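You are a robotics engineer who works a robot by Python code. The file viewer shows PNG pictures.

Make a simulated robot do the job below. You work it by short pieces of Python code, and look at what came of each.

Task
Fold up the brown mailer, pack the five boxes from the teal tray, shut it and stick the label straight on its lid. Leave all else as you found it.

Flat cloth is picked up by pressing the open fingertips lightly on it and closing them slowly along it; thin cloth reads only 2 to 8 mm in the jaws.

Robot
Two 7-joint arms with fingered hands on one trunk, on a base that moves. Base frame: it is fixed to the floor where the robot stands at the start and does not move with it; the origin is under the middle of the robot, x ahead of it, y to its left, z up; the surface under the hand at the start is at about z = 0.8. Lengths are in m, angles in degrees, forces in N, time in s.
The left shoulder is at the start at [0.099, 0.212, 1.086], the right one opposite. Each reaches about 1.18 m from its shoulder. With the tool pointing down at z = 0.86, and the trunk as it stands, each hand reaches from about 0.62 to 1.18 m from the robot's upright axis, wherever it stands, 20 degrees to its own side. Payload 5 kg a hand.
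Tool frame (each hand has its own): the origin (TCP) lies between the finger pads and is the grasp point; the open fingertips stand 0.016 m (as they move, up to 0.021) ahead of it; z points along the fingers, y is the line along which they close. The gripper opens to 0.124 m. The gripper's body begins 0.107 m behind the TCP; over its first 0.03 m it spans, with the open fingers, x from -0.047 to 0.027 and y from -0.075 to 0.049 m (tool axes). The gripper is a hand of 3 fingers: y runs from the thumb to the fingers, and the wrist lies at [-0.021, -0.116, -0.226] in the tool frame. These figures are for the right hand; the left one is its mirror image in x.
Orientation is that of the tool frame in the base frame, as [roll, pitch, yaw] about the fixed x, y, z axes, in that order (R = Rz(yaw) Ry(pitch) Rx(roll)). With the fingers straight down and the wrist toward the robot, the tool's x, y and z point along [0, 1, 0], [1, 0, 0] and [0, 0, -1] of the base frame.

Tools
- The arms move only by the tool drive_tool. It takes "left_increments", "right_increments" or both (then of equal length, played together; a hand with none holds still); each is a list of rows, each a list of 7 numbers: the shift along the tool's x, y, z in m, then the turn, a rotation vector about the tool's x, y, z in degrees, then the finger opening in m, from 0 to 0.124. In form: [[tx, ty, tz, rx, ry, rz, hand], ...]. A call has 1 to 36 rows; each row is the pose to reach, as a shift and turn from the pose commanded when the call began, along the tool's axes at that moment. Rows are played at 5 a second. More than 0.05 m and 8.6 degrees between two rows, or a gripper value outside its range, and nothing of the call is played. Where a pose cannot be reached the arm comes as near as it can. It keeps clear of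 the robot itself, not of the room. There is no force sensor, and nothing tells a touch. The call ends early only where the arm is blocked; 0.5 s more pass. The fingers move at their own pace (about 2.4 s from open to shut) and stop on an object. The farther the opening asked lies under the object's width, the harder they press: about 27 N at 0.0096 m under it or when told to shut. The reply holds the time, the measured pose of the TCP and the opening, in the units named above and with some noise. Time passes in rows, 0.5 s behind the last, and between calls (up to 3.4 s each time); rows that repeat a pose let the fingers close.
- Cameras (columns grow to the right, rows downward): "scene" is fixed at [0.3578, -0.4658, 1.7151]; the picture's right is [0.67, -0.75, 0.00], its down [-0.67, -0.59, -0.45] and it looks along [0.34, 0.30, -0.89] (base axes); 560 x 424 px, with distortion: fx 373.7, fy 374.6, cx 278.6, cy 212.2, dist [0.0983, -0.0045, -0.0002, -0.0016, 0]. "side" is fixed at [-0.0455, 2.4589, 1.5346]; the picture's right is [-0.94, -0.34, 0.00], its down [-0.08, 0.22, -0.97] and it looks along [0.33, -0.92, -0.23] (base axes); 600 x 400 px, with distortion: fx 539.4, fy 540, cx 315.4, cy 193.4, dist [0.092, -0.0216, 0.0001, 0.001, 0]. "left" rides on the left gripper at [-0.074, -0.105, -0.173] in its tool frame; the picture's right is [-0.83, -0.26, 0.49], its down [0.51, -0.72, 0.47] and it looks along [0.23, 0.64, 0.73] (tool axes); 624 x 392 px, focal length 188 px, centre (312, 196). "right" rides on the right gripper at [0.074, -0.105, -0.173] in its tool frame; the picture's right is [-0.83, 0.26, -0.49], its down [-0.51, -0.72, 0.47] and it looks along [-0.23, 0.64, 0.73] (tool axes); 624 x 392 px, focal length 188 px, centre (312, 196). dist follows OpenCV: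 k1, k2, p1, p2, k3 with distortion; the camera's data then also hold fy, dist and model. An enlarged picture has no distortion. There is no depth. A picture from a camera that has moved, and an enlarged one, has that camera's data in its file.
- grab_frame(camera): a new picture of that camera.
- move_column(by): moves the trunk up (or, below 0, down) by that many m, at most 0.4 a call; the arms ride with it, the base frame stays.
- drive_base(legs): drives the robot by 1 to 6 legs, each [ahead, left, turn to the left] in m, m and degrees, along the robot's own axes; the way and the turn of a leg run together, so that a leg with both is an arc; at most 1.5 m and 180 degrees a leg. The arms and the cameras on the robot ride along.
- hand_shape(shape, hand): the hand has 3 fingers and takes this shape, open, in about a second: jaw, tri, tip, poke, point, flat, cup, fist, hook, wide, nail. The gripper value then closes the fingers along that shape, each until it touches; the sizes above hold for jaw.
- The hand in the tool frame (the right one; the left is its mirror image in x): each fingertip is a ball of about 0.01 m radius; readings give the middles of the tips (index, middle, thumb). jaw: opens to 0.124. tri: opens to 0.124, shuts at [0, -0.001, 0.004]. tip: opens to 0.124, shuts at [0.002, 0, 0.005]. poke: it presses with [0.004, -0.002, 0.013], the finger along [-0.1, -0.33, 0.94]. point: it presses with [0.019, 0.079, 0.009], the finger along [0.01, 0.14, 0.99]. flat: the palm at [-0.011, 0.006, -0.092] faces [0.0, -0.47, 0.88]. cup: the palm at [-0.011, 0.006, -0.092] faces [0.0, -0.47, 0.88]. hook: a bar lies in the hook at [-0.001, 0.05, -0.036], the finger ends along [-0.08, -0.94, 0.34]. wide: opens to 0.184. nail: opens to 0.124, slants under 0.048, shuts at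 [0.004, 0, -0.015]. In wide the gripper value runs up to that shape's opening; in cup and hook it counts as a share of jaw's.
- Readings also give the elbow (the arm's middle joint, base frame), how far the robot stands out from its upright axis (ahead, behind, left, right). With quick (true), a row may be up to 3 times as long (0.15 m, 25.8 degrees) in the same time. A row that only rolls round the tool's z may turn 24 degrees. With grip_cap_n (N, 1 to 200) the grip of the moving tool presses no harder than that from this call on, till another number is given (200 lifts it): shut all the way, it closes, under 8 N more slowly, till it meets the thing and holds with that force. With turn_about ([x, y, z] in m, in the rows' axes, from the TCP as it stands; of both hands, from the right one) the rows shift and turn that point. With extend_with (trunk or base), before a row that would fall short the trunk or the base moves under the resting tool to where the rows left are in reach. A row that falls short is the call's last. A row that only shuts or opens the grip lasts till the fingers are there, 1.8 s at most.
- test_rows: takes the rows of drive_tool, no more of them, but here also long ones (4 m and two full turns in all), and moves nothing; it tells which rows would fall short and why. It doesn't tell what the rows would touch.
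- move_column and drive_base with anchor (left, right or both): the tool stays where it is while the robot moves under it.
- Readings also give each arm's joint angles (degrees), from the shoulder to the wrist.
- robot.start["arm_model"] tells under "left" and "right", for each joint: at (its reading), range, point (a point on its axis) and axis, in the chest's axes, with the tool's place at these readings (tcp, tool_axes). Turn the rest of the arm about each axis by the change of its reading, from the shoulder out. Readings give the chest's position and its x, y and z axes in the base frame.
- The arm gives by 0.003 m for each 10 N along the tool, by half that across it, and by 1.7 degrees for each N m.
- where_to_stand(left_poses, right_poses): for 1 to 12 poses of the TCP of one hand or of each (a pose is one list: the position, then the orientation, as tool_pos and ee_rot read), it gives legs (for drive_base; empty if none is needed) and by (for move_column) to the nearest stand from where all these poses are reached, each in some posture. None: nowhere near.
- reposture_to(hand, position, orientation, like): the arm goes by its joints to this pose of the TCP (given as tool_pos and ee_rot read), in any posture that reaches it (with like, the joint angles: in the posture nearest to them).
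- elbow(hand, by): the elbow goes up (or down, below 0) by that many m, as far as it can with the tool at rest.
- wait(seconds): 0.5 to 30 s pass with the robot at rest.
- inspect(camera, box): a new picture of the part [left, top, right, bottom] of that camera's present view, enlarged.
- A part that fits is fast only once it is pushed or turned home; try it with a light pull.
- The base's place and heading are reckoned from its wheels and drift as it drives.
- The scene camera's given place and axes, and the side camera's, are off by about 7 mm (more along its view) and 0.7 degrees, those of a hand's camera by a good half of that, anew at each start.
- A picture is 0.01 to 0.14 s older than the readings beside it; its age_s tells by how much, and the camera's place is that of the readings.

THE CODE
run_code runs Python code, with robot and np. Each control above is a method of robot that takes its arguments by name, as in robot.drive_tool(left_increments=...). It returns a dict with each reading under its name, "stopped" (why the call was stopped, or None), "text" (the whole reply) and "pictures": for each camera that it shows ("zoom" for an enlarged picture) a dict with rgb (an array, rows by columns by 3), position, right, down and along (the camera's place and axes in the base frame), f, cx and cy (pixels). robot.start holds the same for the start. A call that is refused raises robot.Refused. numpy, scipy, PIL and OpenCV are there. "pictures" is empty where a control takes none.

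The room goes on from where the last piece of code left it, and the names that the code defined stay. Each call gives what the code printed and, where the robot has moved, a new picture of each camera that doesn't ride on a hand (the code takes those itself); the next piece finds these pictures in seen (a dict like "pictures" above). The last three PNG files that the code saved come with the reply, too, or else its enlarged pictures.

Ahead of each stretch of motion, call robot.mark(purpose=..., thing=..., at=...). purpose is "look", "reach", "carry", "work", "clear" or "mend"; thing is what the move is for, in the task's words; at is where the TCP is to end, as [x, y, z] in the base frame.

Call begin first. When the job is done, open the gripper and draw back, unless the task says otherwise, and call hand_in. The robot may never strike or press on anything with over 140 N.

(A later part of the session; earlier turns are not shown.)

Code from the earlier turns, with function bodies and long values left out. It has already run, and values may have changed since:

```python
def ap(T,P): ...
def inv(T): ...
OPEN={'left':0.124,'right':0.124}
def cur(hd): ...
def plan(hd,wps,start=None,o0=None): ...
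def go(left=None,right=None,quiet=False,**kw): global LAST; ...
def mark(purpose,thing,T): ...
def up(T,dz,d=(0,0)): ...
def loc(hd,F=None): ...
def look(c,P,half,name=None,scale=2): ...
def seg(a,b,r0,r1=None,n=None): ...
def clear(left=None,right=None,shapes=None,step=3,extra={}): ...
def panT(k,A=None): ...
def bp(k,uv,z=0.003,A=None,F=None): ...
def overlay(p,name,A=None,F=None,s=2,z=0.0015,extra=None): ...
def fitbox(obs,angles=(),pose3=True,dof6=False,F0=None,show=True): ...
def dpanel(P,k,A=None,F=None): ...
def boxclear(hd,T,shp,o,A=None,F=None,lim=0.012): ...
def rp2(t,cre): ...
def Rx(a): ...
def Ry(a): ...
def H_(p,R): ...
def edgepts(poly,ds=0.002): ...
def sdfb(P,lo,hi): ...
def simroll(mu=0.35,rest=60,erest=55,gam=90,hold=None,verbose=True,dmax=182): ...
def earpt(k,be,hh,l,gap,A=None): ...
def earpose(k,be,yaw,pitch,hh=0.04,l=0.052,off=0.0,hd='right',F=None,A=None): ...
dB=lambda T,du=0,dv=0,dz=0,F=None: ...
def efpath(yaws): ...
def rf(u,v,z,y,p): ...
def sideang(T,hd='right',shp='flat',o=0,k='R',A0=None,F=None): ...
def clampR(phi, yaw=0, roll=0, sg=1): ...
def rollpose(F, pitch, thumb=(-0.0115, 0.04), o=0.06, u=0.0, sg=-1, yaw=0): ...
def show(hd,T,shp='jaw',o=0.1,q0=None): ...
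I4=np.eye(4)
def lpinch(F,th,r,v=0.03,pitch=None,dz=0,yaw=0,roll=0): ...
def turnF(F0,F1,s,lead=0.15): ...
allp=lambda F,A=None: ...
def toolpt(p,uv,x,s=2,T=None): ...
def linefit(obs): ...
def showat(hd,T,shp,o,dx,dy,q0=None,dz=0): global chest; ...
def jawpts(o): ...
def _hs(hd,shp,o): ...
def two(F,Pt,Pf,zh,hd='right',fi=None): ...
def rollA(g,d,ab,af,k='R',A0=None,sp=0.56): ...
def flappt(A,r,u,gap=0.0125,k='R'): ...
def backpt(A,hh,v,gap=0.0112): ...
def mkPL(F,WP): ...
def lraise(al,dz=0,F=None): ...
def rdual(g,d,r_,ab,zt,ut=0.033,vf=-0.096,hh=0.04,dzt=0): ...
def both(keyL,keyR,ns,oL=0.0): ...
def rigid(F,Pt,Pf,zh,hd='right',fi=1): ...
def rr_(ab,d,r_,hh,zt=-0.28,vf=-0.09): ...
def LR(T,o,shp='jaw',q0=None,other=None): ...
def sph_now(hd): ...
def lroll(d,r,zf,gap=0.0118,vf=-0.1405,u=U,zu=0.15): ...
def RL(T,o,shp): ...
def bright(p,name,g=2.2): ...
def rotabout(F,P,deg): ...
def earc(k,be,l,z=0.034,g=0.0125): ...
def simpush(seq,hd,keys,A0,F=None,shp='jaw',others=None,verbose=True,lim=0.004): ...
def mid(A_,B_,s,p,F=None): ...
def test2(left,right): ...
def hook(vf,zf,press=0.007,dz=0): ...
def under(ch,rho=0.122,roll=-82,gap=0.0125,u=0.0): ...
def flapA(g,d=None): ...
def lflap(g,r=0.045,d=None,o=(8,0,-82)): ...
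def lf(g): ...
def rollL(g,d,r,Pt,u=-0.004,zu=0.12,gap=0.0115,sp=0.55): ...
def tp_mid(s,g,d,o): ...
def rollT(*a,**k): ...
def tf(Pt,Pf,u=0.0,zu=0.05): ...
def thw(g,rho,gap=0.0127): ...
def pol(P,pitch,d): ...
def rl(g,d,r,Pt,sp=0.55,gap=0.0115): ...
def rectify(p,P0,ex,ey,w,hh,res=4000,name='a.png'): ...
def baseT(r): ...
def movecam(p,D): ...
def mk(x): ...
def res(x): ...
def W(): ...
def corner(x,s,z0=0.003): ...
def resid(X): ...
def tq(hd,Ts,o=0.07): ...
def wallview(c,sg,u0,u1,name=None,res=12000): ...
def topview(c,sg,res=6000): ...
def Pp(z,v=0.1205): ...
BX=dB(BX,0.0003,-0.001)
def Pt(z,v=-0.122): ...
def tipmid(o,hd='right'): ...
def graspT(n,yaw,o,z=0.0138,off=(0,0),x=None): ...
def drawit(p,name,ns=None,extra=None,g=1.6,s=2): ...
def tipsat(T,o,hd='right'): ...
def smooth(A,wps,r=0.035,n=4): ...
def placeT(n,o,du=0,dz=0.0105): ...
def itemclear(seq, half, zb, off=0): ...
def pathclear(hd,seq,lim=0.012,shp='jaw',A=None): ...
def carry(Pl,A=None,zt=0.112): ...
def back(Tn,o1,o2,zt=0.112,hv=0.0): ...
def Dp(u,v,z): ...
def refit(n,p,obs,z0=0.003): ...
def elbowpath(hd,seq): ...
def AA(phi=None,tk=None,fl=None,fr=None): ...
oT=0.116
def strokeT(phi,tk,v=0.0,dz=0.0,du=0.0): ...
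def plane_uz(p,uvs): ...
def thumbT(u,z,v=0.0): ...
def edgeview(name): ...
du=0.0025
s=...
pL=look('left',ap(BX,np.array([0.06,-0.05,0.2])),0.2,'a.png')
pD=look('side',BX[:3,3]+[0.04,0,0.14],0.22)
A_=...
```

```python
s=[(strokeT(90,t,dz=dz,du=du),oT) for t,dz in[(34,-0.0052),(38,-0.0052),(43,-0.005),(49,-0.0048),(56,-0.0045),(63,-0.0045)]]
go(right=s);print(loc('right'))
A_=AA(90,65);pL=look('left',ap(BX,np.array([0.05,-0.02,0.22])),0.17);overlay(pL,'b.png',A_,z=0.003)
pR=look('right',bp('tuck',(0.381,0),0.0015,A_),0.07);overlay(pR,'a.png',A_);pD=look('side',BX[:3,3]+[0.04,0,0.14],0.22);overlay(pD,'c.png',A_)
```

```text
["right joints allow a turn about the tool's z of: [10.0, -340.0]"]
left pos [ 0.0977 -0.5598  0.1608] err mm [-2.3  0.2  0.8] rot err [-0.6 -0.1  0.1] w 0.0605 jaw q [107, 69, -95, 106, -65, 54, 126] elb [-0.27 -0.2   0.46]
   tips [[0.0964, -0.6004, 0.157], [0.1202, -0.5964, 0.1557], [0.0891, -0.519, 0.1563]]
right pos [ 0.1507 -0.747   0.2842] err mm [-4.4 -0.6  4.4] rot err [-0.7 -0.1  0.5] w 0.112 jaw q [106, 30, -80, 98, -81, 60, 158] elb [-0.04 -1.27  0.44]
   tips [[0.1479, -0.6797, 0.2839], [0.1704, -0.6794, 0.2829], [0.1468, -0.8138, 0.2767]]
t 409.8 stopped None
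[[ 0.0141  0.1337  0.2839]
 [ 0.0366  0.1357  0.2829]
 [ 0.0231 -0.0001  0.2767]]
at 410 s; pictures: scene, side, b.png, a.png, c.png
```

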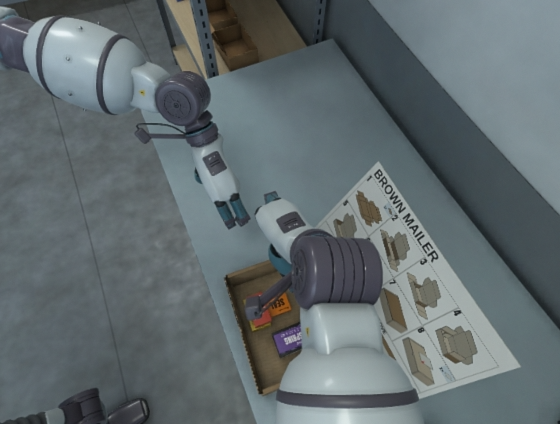

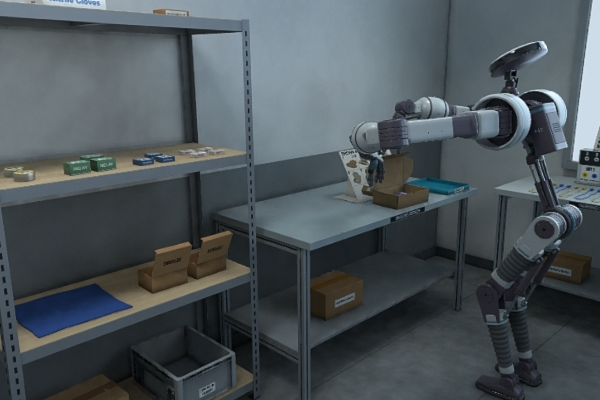

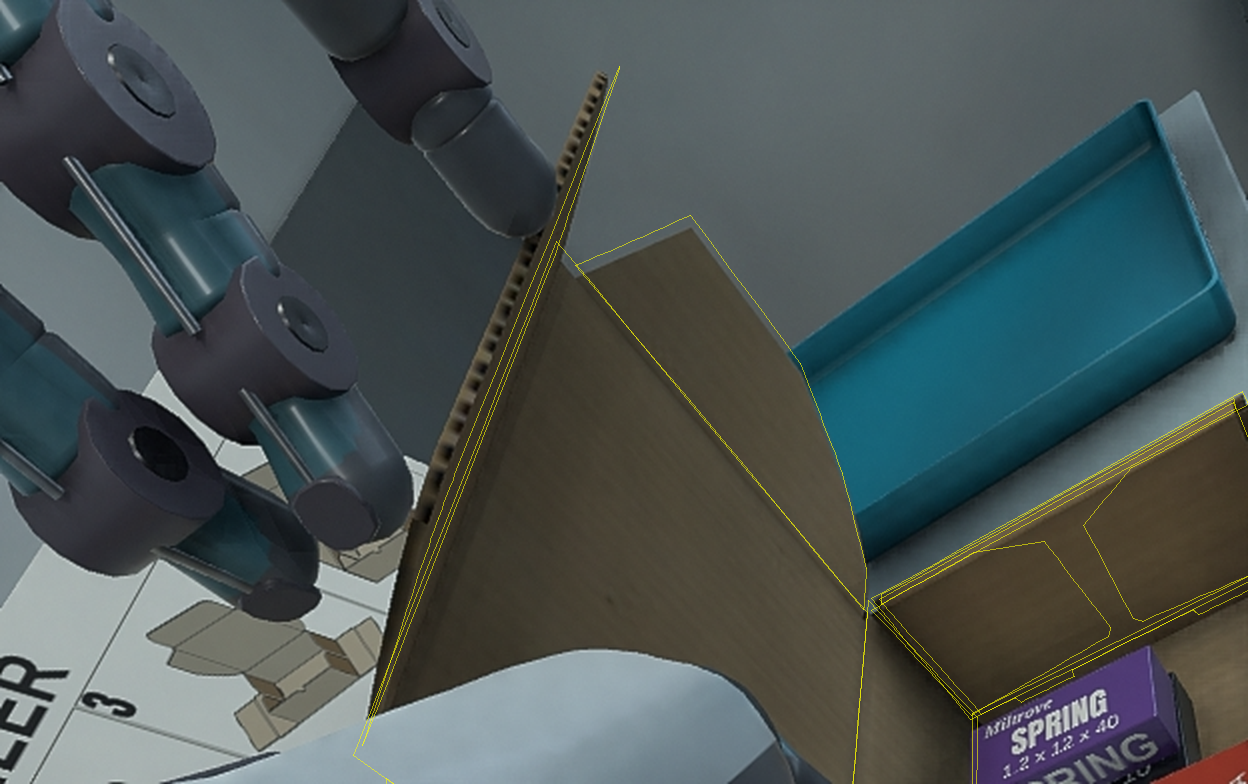

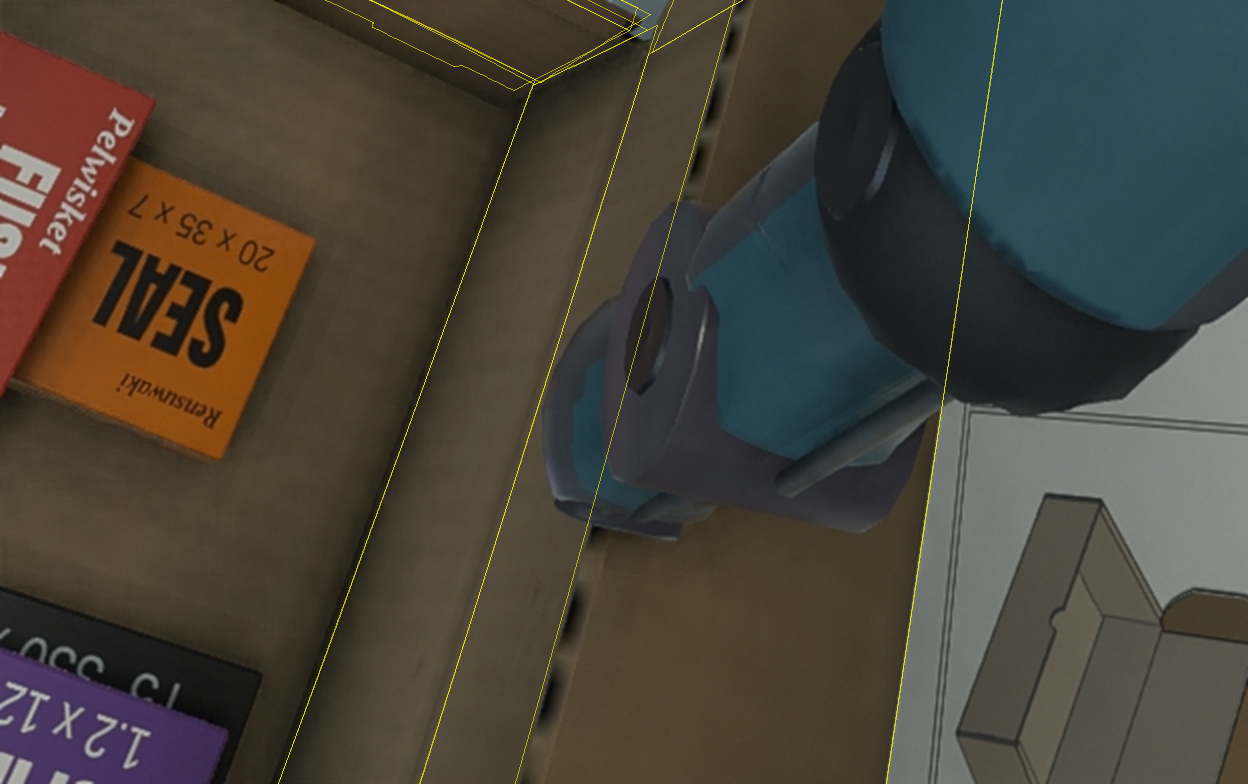

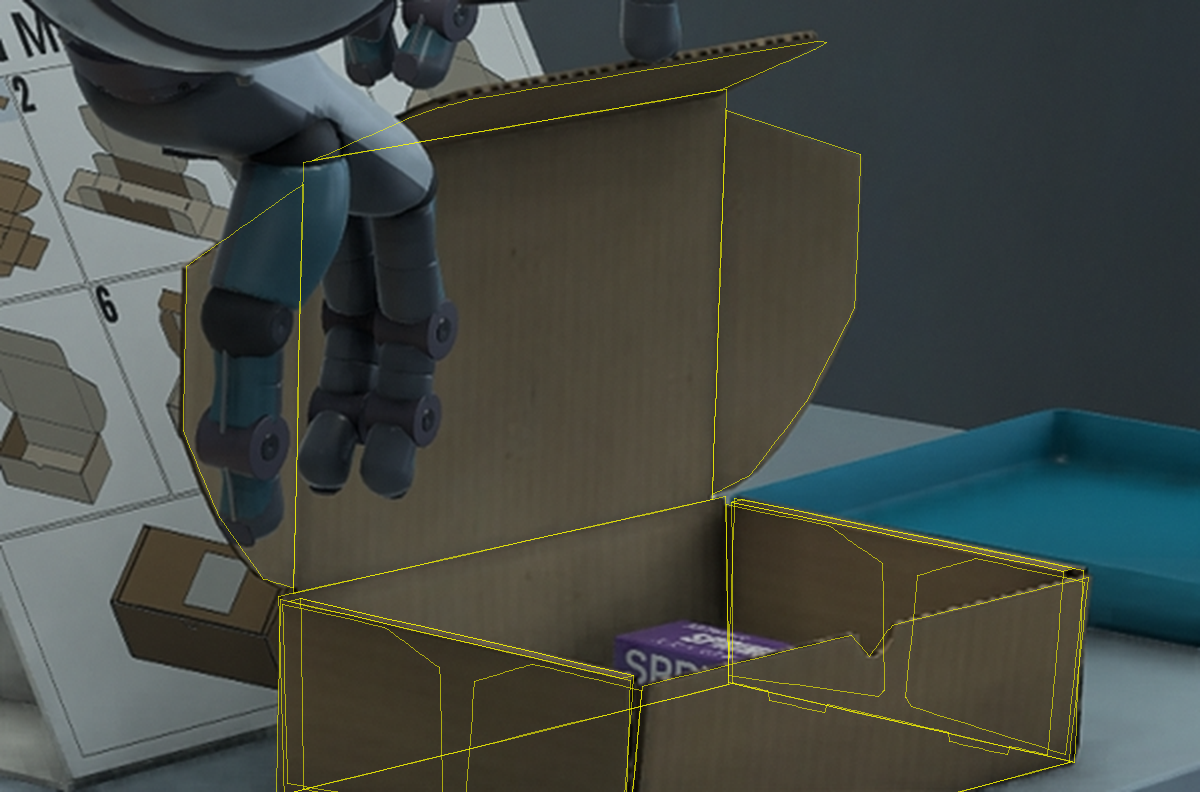

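```python
s=[(strokeT(90,t,dz=-0.0045,du=du+0.001),oT) for t in(68,76,85,94,103,110,115)]
print(boxclear('right',s[-1][0],'jaw',oT,AA(90,115),lim=0.02));clear(right=s)
go(right=s);print(loc('right'))
A_=AA(90,115);pL=look('left',ap(BX,np.array([0.05,-0.02,0.2])),0.17);overlay(pL,'b.png',A_,z=0.003)
pD=look('side',BX[:3,3]+[0.04,0,0.14],0.22);overlay(pD,'c.png',A_)
```

```text
{'tuck': (-5, (0, -68, 2))}
clear: {'LR': (0.048, 6)} ik err 0.0001 {'left': [98, 69, -84, 106, -69, 58, 128], 'right': [109, 31, -91, 98, -78, 49, 155]}
["right joints allow a turn about the tool's z of: [10.0, -330.0]"]
left pos [ 0.0994 -0.558   0.1599] err mm [-0.6  2.  -0.1] rot err [-0.6 -0.1  0.1] w 0.0605 jaw q [107, 69, -95, 106, -65, 54, 126] elb [-0.27 -0.2   0.46]
   tips [[0.0981, -0.5986, 0.1561], [0.1219, -0.5946, 0.1548], [0.0909, -0.5173, 0.1554]]
right pos [ 0.1508 -0.7441  0.2243] err mm [-2.9  2.2  2.3] rot err [-0.2  0.   0.7] w 0.1114 jaw q [102, 30, -82, 98, -84, 56, 156] elb [-0.04 -1.27  0.41]
   tips [[0.1478, -0.6767, 0.2246], [0.17, -0.6781, 0.2243], [0.1469, -0.8101, 0.2175]]
t 411.7 stopped None
[[0.0139 0.1367 0.2246]
 [0.0361 0.1369 0.2243]
 [0.023  0.0036 0.2175]]
at 412 s; pictures: scene, side, b.png, c.png
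```

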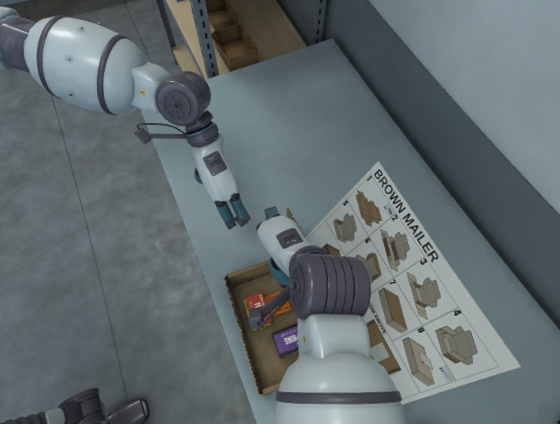

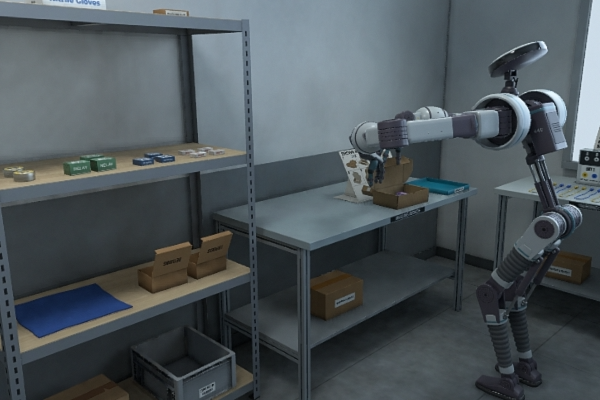

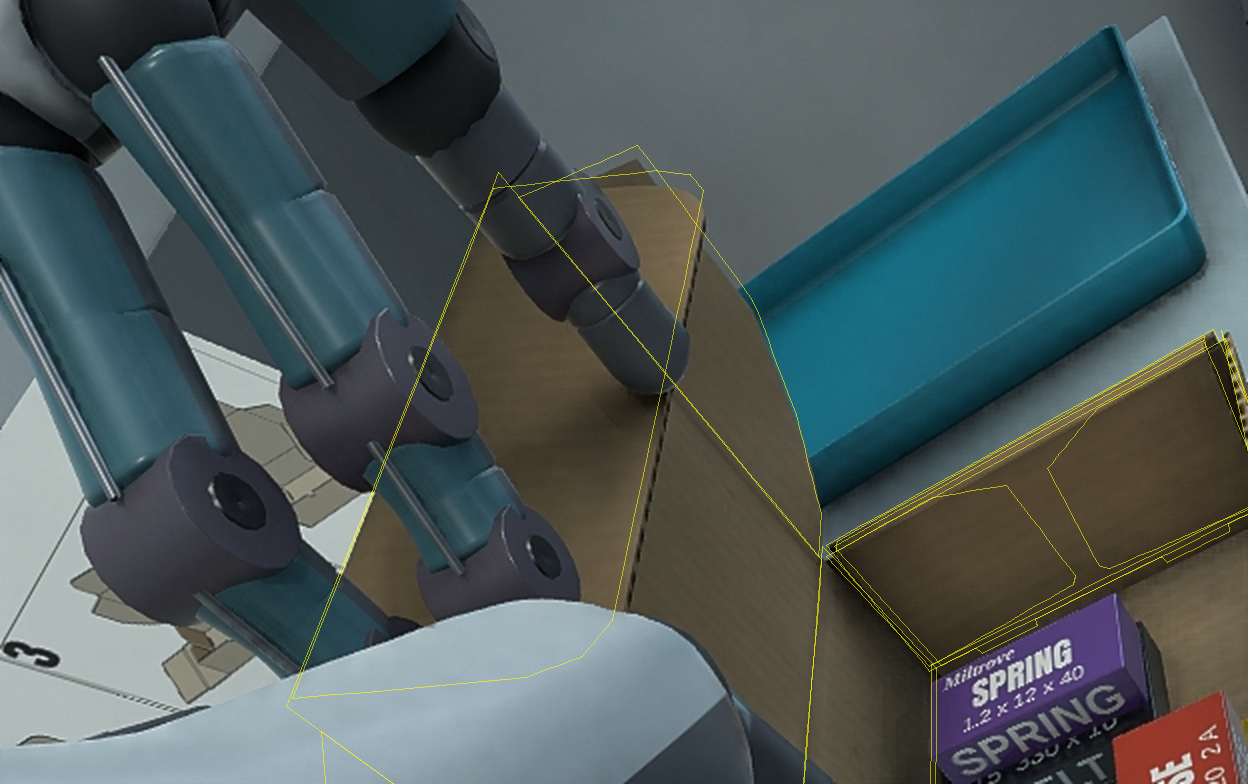

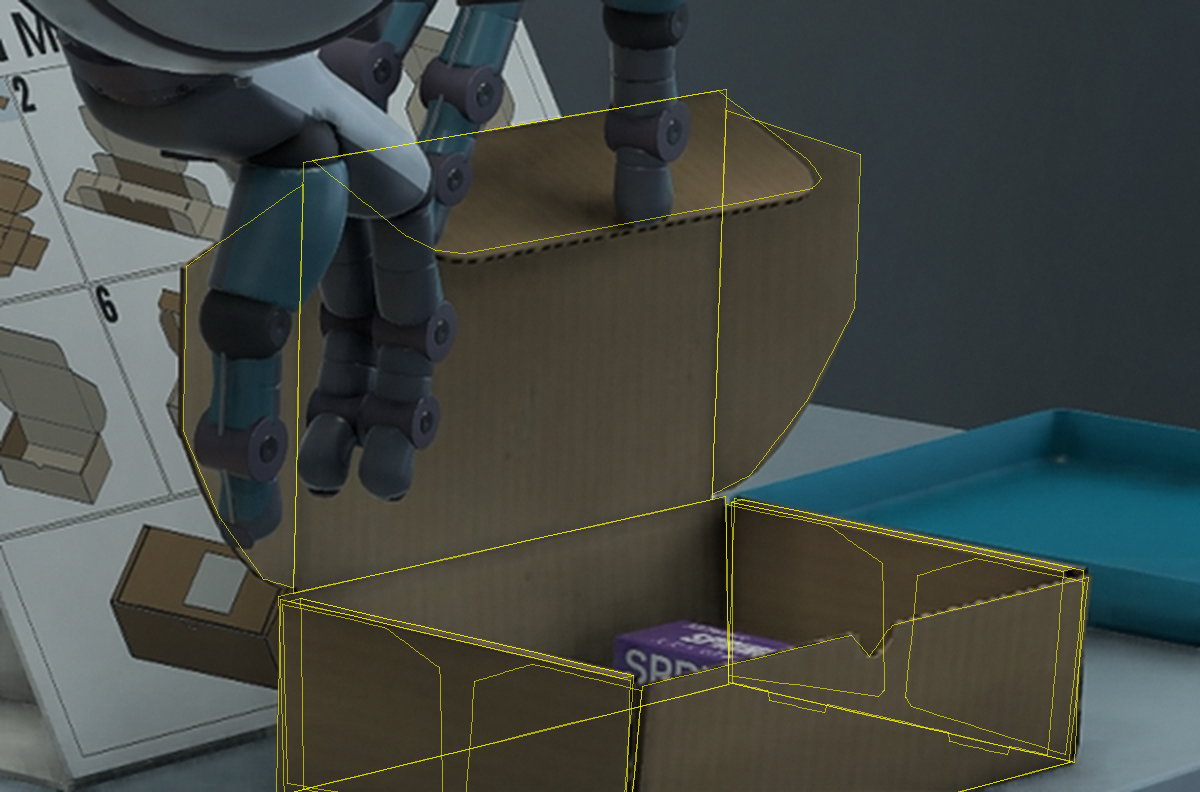

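```python
rF,rTh=0.0092,0.0102
def fsph(hd,o):
    th,fs=jawpts(o);S=[]
    for f_ in fs: S+=seg(f_[2],f_[3],0.0100,rF)
    P=np.array([s[0] for s in S],float);R=np.array([s[1] for s in S])
    if hd=='left': P[:,0]*=-1
    return P,R
def cornerT(hd,phi,tk,fl,df,dt,lean=0,gt=0,gf=0,xt=0.115,vf=0.072,F=None):
    F=BX if F is None else F;sg=1 if hd=='left' else -1;A=AA(phi,tk,fl);k='dustL' if sg>0 else 'dustR'
    Pt=bp(k,(0.155+xt,sg*(0.118+df)),-rTh-gf,A,F);off=0
    zh=F[:3,:3]@np.array([np.sin(np.radians(lean)),0,-np.cos(np.radians(lean))])
    for _ in range(6):
        Pf=bp('tuck',(0.315+dt,sg*vf),-rF-off,A,F);T,o=two(I4,Pt,Pf,zh,hd,1)
        P,R=fsph(hd,o);off-=(dpanel(ap(T,P),'tuck',A,F)-R).min()-gt
    return T,o
def ypr(T,F=None):
    R=(inv(BX if F is None else F)@T)[:3,:3];y=R[:,1];return [round(float(x)) for x in(np.degrees(np.arctan2(y[1],y[0])),np.degrees(np.arcsin(y[2])),np.degrees(np.arcsin(R[2,0])))]
def contactinfo(hd,T,o,A,F=None):
    F=BX if F is None else F;tp=tipsat(T,o,hd);k='dustL' if hd=='left' else 'dustR'
    q=ap(inv(F@panT('tuck',A)),tp[:2]);r=ap(inv(F@panT(k,A)),tp[2]);th,fs=jawpts(o);m=np.array([-1 if hd=='left' else 1,1,1])
    def ang(link,n):
        a=link/np.linalg.norm(link);n=T[:3,:3].T@n;return round(float(np.degrees(np.arctan2(n[1],n[2])-np.arctan2(a[1],a[2])))),round(float(np.degrees(np.arcsin(n[0]))))
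    af=ang(fs[1][3]-fs[1][2],(F@panT('tuck',A))[:3,2]);at_=ang(th[3]-th[2],(F@panT(k,A))[:3,2])
    return f"idx d{(q[0,0]-.315)*1000:.0f} h{-q[0,2]*1000:.0f} mid d{(q[1,0]-.315)*1000:.0f} h{-q[1,2]*1000:.0f} fpad{(-af[0],af[1])} tpad{at_}"
keys=[(93,62,10,0.043,0.040,0),(92,90,10,0.043,0.039,0),(90,114,10,0.043,0.036,0),(90,114,30,0.040,0.036,0),(90,112,60,0.036,0.036,0),(90,108,99,0.030,0.036,0),(70,106,99,0.030,0.035,3),(50,105,99,0.030,0.033,10),(35,105,99,0.030,0.031,17),(19,105,99,0.030,0.030,24)]
for k in keys:
    T,o=cornerT('right',*k);A=AA(*k[:3])
    print(k[:3],round(o,3),ypr(T),contactinfo('right',T,o,A),{a:b for a,b in boxclear('right',T,'jaw',o,A,lim=0.004).items()})
```

```text
(93, 62, 10) 0.106 [114, 44, -5] idx d59 h9 mid d40 h23 fpad(7, 34) tpad(78, 59) {'tuck': (-1, (9, 63, 5)), 'dustR': (-1, (0, -63, 2))}
(92, 90, 10) 0.094 [124, 32, -4] idx d60 h9 mid d39 h12 fpad(4, 6) tpad(75, 48) {'tuck': (-1, (9, 57, 5)), 'dustR': (-1, (0, -57, 2))}
(90, 114, 10) 0.086 [124, 23, -3] idx d56 h16 mid d36 h9 fpad(7, -17) tpad(74, 47) {'tuck': (-1, (-16, 53, 5)), 'dustR': (-1, (0, -53, 3))}
(90, 114, 30) 0.078 [118, 25, -4] idx d57 h17 mid d36 h9 fpad(5, -18) tpad(65, 34) {'tuck': (-1, (-16, 49, 5)), 'dustR': (-1, (0, -49, 3))}
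(90, 112, 60) 0.064 [112, 29, -5] idx d59 h16 mid d36 h9 fpad(3, -15) tpad(49, 11) {'tuck': (-1, (-16, 42, 5)), 'dustR': (-1, (0, -42, 3))}
(90, 108, 99) 0.047 [114, 40, -9] idx d59 h13 mid d36 h9 fpad(9, -9) tpad(23, -25) {'tuck': (-1, (-16, 33, 5)), 'dustR': (-1, (0, -34, 3))}
(70, 106, 99) 0.048 [127, 35, -11] idx d55 h18 mid d35 h9 fpad(18, -21) tpad(27, -38) {'tuck': (-1, (-16, 34, 5)), 'dustR': (-1, (0, -34, 3))}
(50, 105, 99) 0.048 [136, 27, -15] idx d49 h21 mid d33 h9 fpad(27, -28) tpad(33, -45) {'tuck': (-1, (-16, 34, 5)), 'dustR': (-1, (0, -35, 3))}
(35, 105, 99) 0.048 [140, 19, -20] idx d45 h22 mid d31 h9 fpad(33, -32) tpad(37, -48) {'tuck': (-1, (-16, 34, 5)), 'dustR': (-1, (0, -35, 3))}
(19, 105, 99) 0.049 [143, 9, -23] idx d41 h23 mid d30 h9 fpad(41, -35) tpad(44, -51) {'tuck': (-1, (-16, 34, 5)), 'efR': (-1, (0, -35, 3)), 'sideR': (-4, (0, -35, 3)), 'spineR': (-5, (0, -35, 3)), 'innerR': (-4, (0, -35, 3)), 'dustR': (-1, (0, -35, 3))}
at 412 s; pictures: none, as the robot has not moved
```

```python
KW=dict(xt=0.120,vf=0.068)
def CT(hd,*k,**kw): return cornerT(hd,*k,**{**KW,**kw})
def keyrows(hd,keys,ns,F=None,dfl=None):
    out=[]
    for a,b,n in zip(keys[:-1],keys[1:],ns):
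        for i in range(1,n+1):
            k=list(np.array(a)+(np.array(b)-np.array(a))*i/n);out.append(CT(hd,*k,F=F))
    return out
def kk(hd):
    f0=3 if hd=='left' else 17
    k0=(92,62,f0,0.041,0.042,-10,0.007,0.008)
    kT=[k0,(92,64,f0,0.041,0.042,-10,0,0.006),(91,90,f0,0.041,0.039,-12,-0.0005,0.004),(90,114,f0,0.041,0.036,-14,-0.001,0.001)]
    kF=[kT[-1],(90,114,f0+22,0.0385,0.036,-14,-0.001,-0.001),(90,112,60+(f0-3)/2,0.0335,0.036,-12,-0.001,-0.001),(90,108,100,0.028,0.036,-8,-0.001,-0.001)]
    kL=[kF[-1],(70,106,100,0.028,0.035,0,-0.001,-0.001),(50,105,100,0.028,0.033,9,-0.001,-0.001),(35,105,100,0.028,0.031,16,-0.001,-0.001),(19,105,100,0.028,0.030,24,-0.001,-0.001)]
    return kT,kF,kL
for k in sum(kk('right'),[]):
    T,o=CT('right',*k);A=AA(*k[:3]);print(k[:3],round(o,3),ypr(T),contactinfo('right',T,o,A),{a:b for a,b in boxclear('right',T,'jaw',o,A,lim=0.003).items()})
C0={hd:CT(hd,*kk(hd)[0][0]) for hd in('left','right')}
sr=[(strokeT(90,t,dz=dz,du=du+0.001),oT) for t,dz in[(108,-0.004),(95,-0.003),(80,-0.001),(66,0.002)]]
T,o=C0['right'];sr+=plan('right',smooth(sr[-1][0],[(up(sr[-1][0],0.025),oT,0.02),(dB(T,0.008,0,0.06),o,0.035,8),(T,o,0.014)],0.025),start=sr[-1][0],o0=oT)
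T,o=C0['left'];sl=plan('left',smooth(cur('left'),[(dB(T,0.0,0.075,0.045),o,0.03,8),(dB(T,0.008,0.01,0.04),o,0.025,8),(T,o,0.014)],0.025))
sl=[(cur('left'),OPEN['left'])]*max(0,len(sr)-len(sl))+sl
print(len(sl),len(sr),pathclear('left',sl,A=AA(92,62,3,17)),pathclear('right',sr[4:],A=AA(92,62,3,17)))
full={hd:keyrows(hd,kk(hd)[0],[1,3,3])+keyrows(hd,kk(hd)[1],[3,4,4])+keyrows(hd,kk(hd)[2],[4,4,3,4]) for hd in('left','right')}
clear(sl,sr,step=1);clear(sl[-1:]+full['left'],sr[-1:]+full['right']);test2(sl+full['left'],sr+full['right'])
```

```text
(92, 62, 17) 0.109 [116, 43, 4] idx d62 h16 mid d42 h25 fpad(3, 22) tpad(65, 43) {}
(92, 64, 17) 0.104 [118, 40, 4] idx d62 h9 mid d42 h17 fpad(0, 19) tpad(65, 42) {'tuck': (-1, (9, 62, 5))}
(91, 90, 17) 0.093 [122, 29, 7] idx d59 h11 mid d39 h9 fpad(1, -6) tpad(65, 37) {'tuck': (-1, (-16, 56, 5)), 'dustR': (3, (0, -57, 3))}
(90, 114, 17) 0.084 [121, 22, 9] idx d53 h20 mid d36 h8 fpad(8, -29) tpad(62, 38) {'tuck': (-2, (-16, 52, 5)), 'dustR': (0, (0, -52, 3))}
(90, 114, 17) 0.084 [121, 22, 9] idx d53 h20 mid d36 h8 fpad(8, -29) tpad(62, 38) {'tuck': (-2, (-16, 52, 5)), 'dustR': (0, (0, -52, 3))}
(90, 114, 39) 0.074 [114, 24, 9] idx d54 h21 mid d36 h8 fpad(6, -30) tpad(56, 23) {'tuck': (-2, (-16, 47, 5)), 'dustR': (-2, (0, -47, 3))}
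(90, 112, 67.0) 0.06 [110, 29, 6] idx d56 h19 mid d36 h8 fpad(5, -26) tpad(46, -1) {'tuck': (-2, (-16, 40, 5)), 'dustR': (-2, (0, -40, 3))}
(90, 108, 100) 0.045 [115, 37, 0] idx d58 h15 mid d36 h8 fpad(7, -16) tpad(30, -34) {'tuck': (-2, (-16, 33, 5)), 'dustR': (-2, (0, -33, 3))}
(90, 108, 100) 0.045 [115, 37, 0] idx d58 h15 mid d36 h8 fpad(7, -16) tpad(30, -34) {'tuck': (-2, (-16, 33, 5)), 'dustR': (-2, (0, -33, 3))}
(70, 106, 100) 0.046 [126, 31, -7] idx d54 h18 mid d35 h8 fpad(14, -24) tpad(34, -41) {'tuck': (-2, (-16, 33, 5)), 'dustR': (-2, (0, -34, 3))}
(50, 105, 100) 0.047 [133, 22, -14] idx d49 h21 mid d33 h8 fpad(21, -30) tpad(40, -45) {'tuck': (-2, (-16, 33, 5)), 'dustR': (-2, (0, -34, 3))}
(35, 105, 100) 0.047 [136, 15, -18] idx d44 h22 mid d31 h8 fpad(28, -34) tpad(44, -47) {'tuck': (-2, (-16, 33, 5)), 'dustR': (-2, (0, -34, 3))}
(19, 105, 100) 0.047 [139, 6, -23] idx d41 h23 mid d30 h8 fpad(35, -38) tpad(49, -49) {'tuck': (-2, (-16, 34, 5)), 'efR': (2, (0, -34, 3)), 'sideR': (0, (0, -34, 3)), 'spineR': (-1, (0, -34, 3)), 'innerR': (-1, (0, -34, 3)), 'dustR': (-2, (0, -34, 3))}
16 16 {'dustL': (7, (0, -65, 2), 15), 'tuck': (6, (-9, 65, 5), 15)} {'tuck': (6, (9, 65, 5), 11), 'dustR': (7, (0, -65, 2), 11)}
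clear: {('left', 'board'): (0.074, 15), 'LR': (0.038, 4)} ik err 0.0129 {'left': [103, 28, -91, 45, -18, 111, 78], 'right': [96, 38, -81, 67, -21, 86, 89]}
clear: {('left', 'board'): (0.068, 3), ('left', 'table(hand)'): (0.075, 33), ('right', 'table(hand)'): (0.075, 33)} ik err 0.0001 {'left': [90, 54, -83, 102, -57, 70, 66], 'right': [87, 51, -81, 108, -65, 59, 82]}
every row is in reach
at 412 s; pictures: scene, side
```

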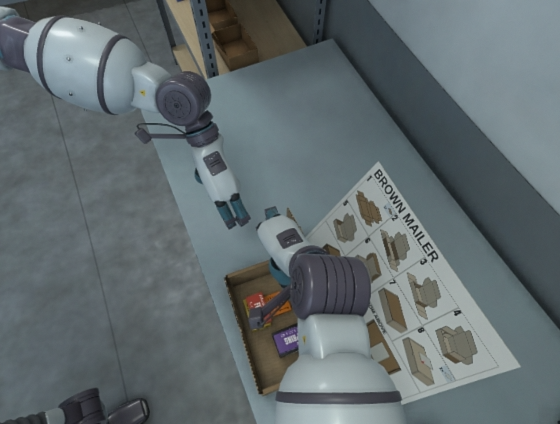

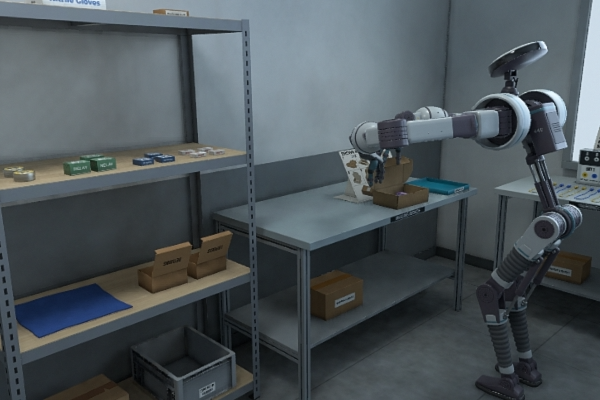

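```python
mark('reach','brown mailer: lid corners',C0['right'][0])
go(sl,sr,grip_cap_n=200);print(loc('left'),loc('right'))
A_=AA(92,62,3,17)
pL=look('left',ap(BX,np.array([0.07,0.08,0.22])),0.13);overlay(pL,'a.png',A_,z=0.0015)
pR=look('right',ap(BX,np.array([0.07,-0.08,0.22])),0.13);overlay(pR,'b.png',A_,z=0.0015)
pD=look('side',BX[:3,3]+[0.04,0,0.16],0.22);overlay(pD,'c.png',A_)
```

```text
["left joints allow a turn about the tool's z of: [0.0, -110.0]", "right joints allow a turn about the tool's z of: [70.0, -280.0]"]
left pos [ 0.2135 -0.6953  0.2408] err mm [-2.   2.9  0.9] rot err [-0.5  0.   0.5] w 0.1133 jaw q [108, 28, -108, 45, -6, 109, 72] elb [-0.03 -0.44  0.45]
   tips [[0.1761, -0.7307, 0.2814], [0.1951, -0.747, 0.2804], [0.24, -0.6585, 0.194]]
right pos [ 0.1902 -0.9373  0.2408] err mm [-1.3  1.5  0.4] rot err [ 0.1 -0.2  0.6] w 0.1111 jaw q [85, 34, -58, 67, -37, 92, 98] elb [-0.09 -1.3   0.31]
   tips [[0.1641, -0.8956, 0.2784], [0.1836, -0.8832, 0.28], [0.2065, -0.9796, 0.195]]
t 415.8 stopped None
[[0.0461 0.0849 0.2814]
 [0.0663 0.0702 0.2804]
 [0.1044 0.1618 0.194 ]] [[ 0.0465 -0.0804  0.2784]
 [ 0.065  -0.0665  0.28  ]
 [ 0.0951 -0.161   0.195 ]]
at 416 s; pictures: scene, side, a.png, b.png, c.png
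```

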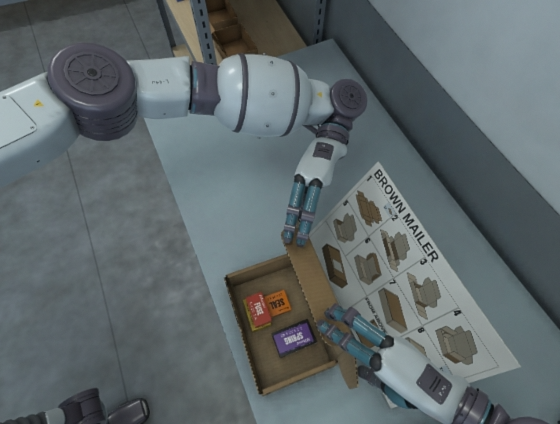

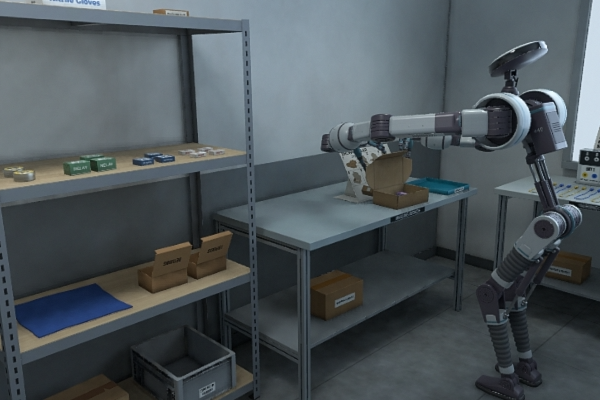

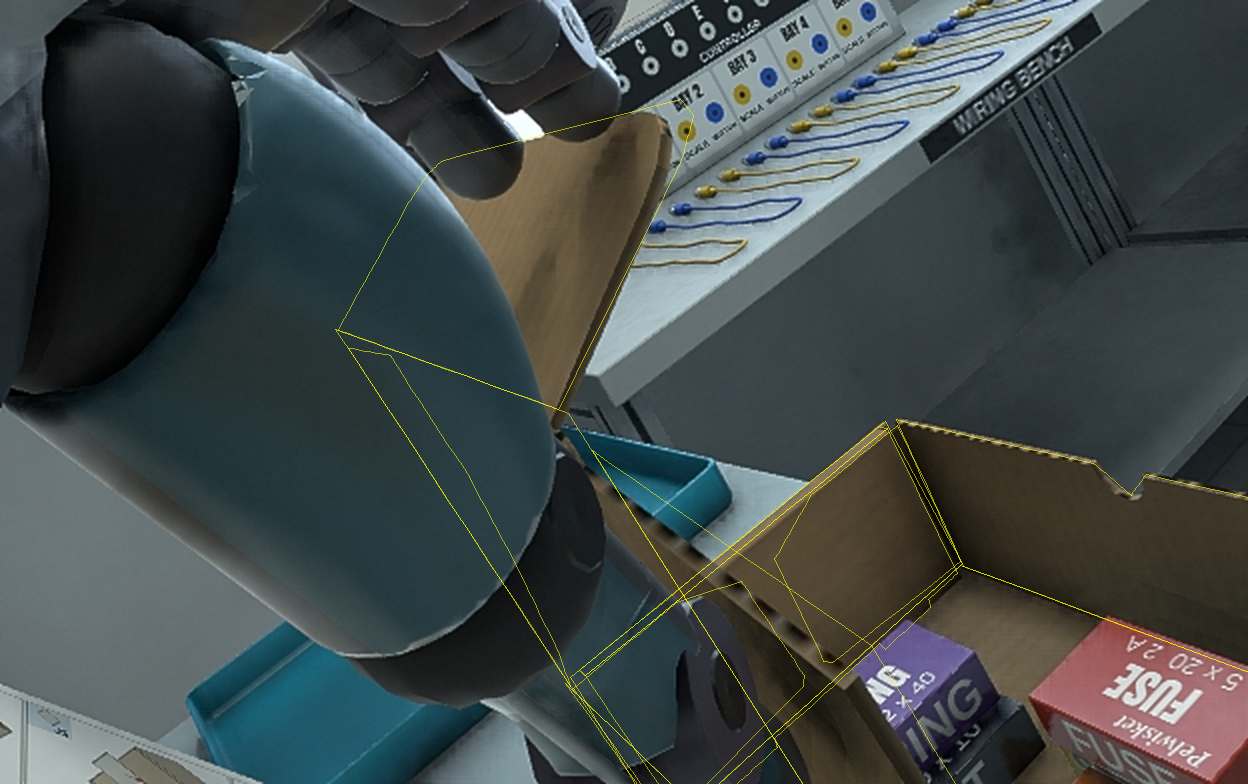

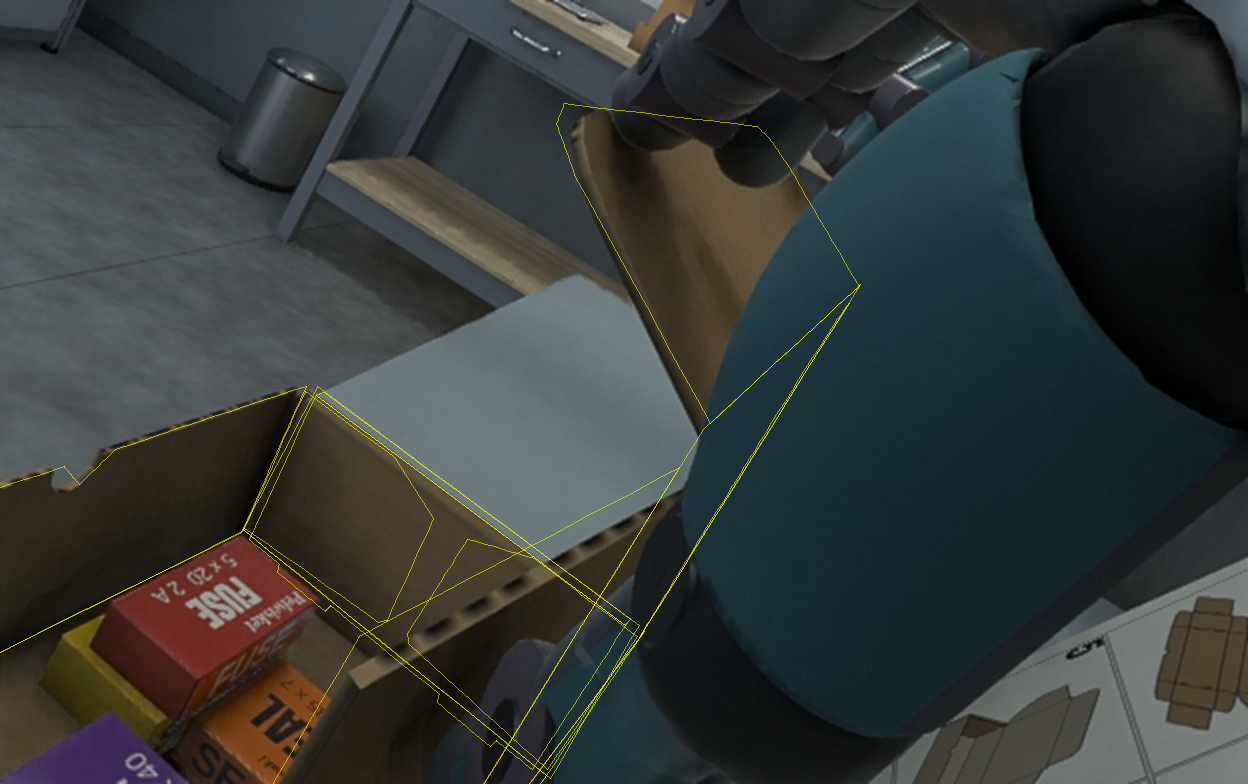

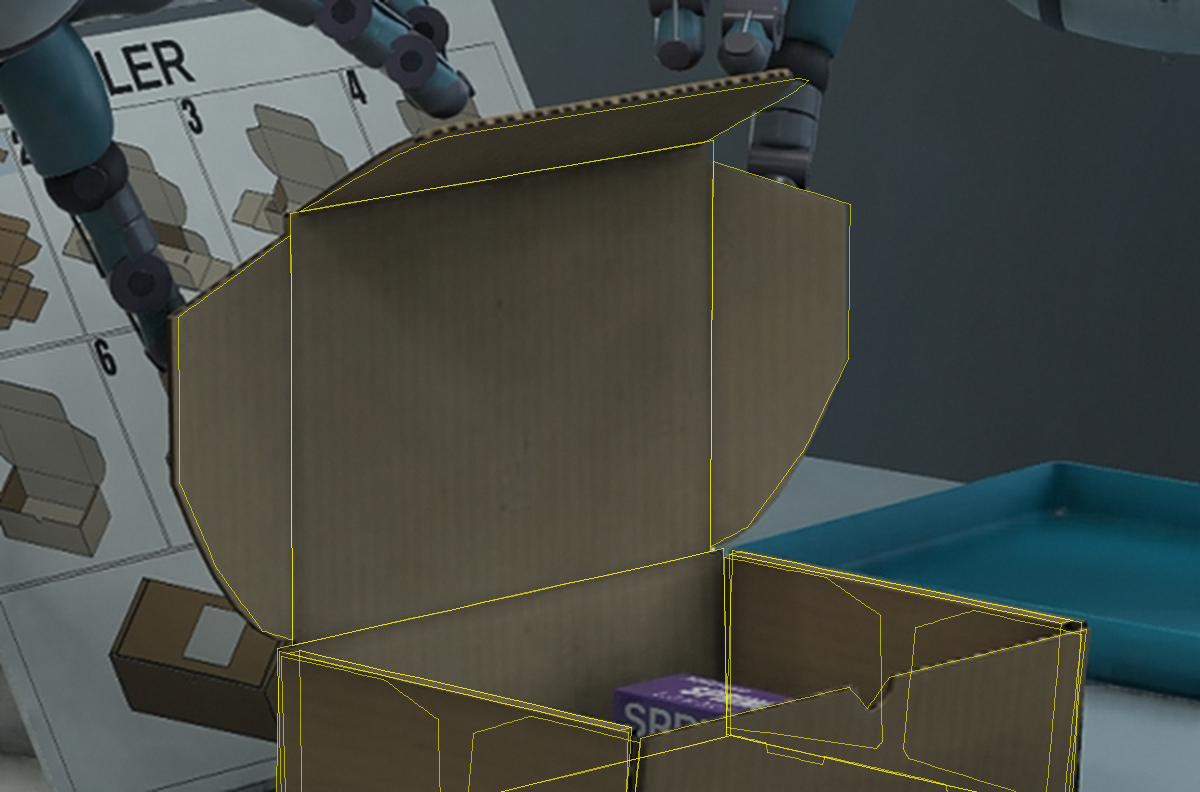

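```python
OFF={'left':np.array([0.002,-0.0025,-0.0005]),'right':np.array([0.002,-0.0015,-0.0005])}
def wo(hd,seq): return [(up(T,OFF[hd][2],OFF[hd][:2]),o) for T,o in seq]
S={hd:wo(hd,keyrows(hd,kk(hd)[0],[2,4,4])) for hd in OFF}
mark('work','brown mailer: fold the tuck and dust flaps in',S['right'][-1][0])
go(S['left'],S['right']);print(loc('left'),loc('right'))
def views(A_,zc=0.2,uc=0.06):
    global pL,pR,pD
    pL=look('left',ap(BX,np.array([uc,0.08,zc])),0.14);overlay(pL,'a.png',A_,z=0.0015)
    pR=look('right',ap(BX,np.array([uc,-0.08,zc])),0.14);overlay(pR,'b.png',A_,z=0.0015)
    pD=look('side',ap(BX,np.array([uc-0.02,0,zc-0.05])),0.22);overlay(pD,'c.png',A_)
views(AA(90,114,3,17))
```

```text
["left joints allow a turn about the tool's z of: [40.0, -100.0]", "right joints allow a turn about the tool's z of: [60.0, -280.0]"]
left pos [ 0.2013 -0.6973  0.2166] err mm [-1.1  3.2  0. ] rot err [-1.   0.1  0.2] w 0.0872 jaw q [116, 28, -116, 57, -20, 100, 72] elb [-0.03 -0.44  0.5 ]
   tips [[0.1618, -0.7314, 0.2332], [0.1783, -0.7462, 0.2304], [0.2324, -0.6596, 0.1935]]
right pos [ 0.1782 -0.9364  0.2188] err mm [-0.6  1.   2.1] rot err [ 0.3 -0.5  0.4] w 0.0835 jaw q [92, 33, -67, 71, -50, 95, 103] elb [-0.07 -1.29  0.35]
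   tips [[0.1479, -0.8973, 0.2343], [0.1672, -0.8847, 0.2318], [0.1994, -0.9793, 0.1968]]
t 418.5 stopped None
[[0.0319 0.0832 0.2332]
 [0.0494 0.0697 0.2304]
 [0.0969 0.1601 0.1935]] [[ 0.0305 -0.0833  0.2343]
 [ 0.0487 -0.0692  0.2318]
 [ 0.088  -0.1612  0.1968]]
at 419 s; pictures: scene, side, a.png, b.png, c.png
```

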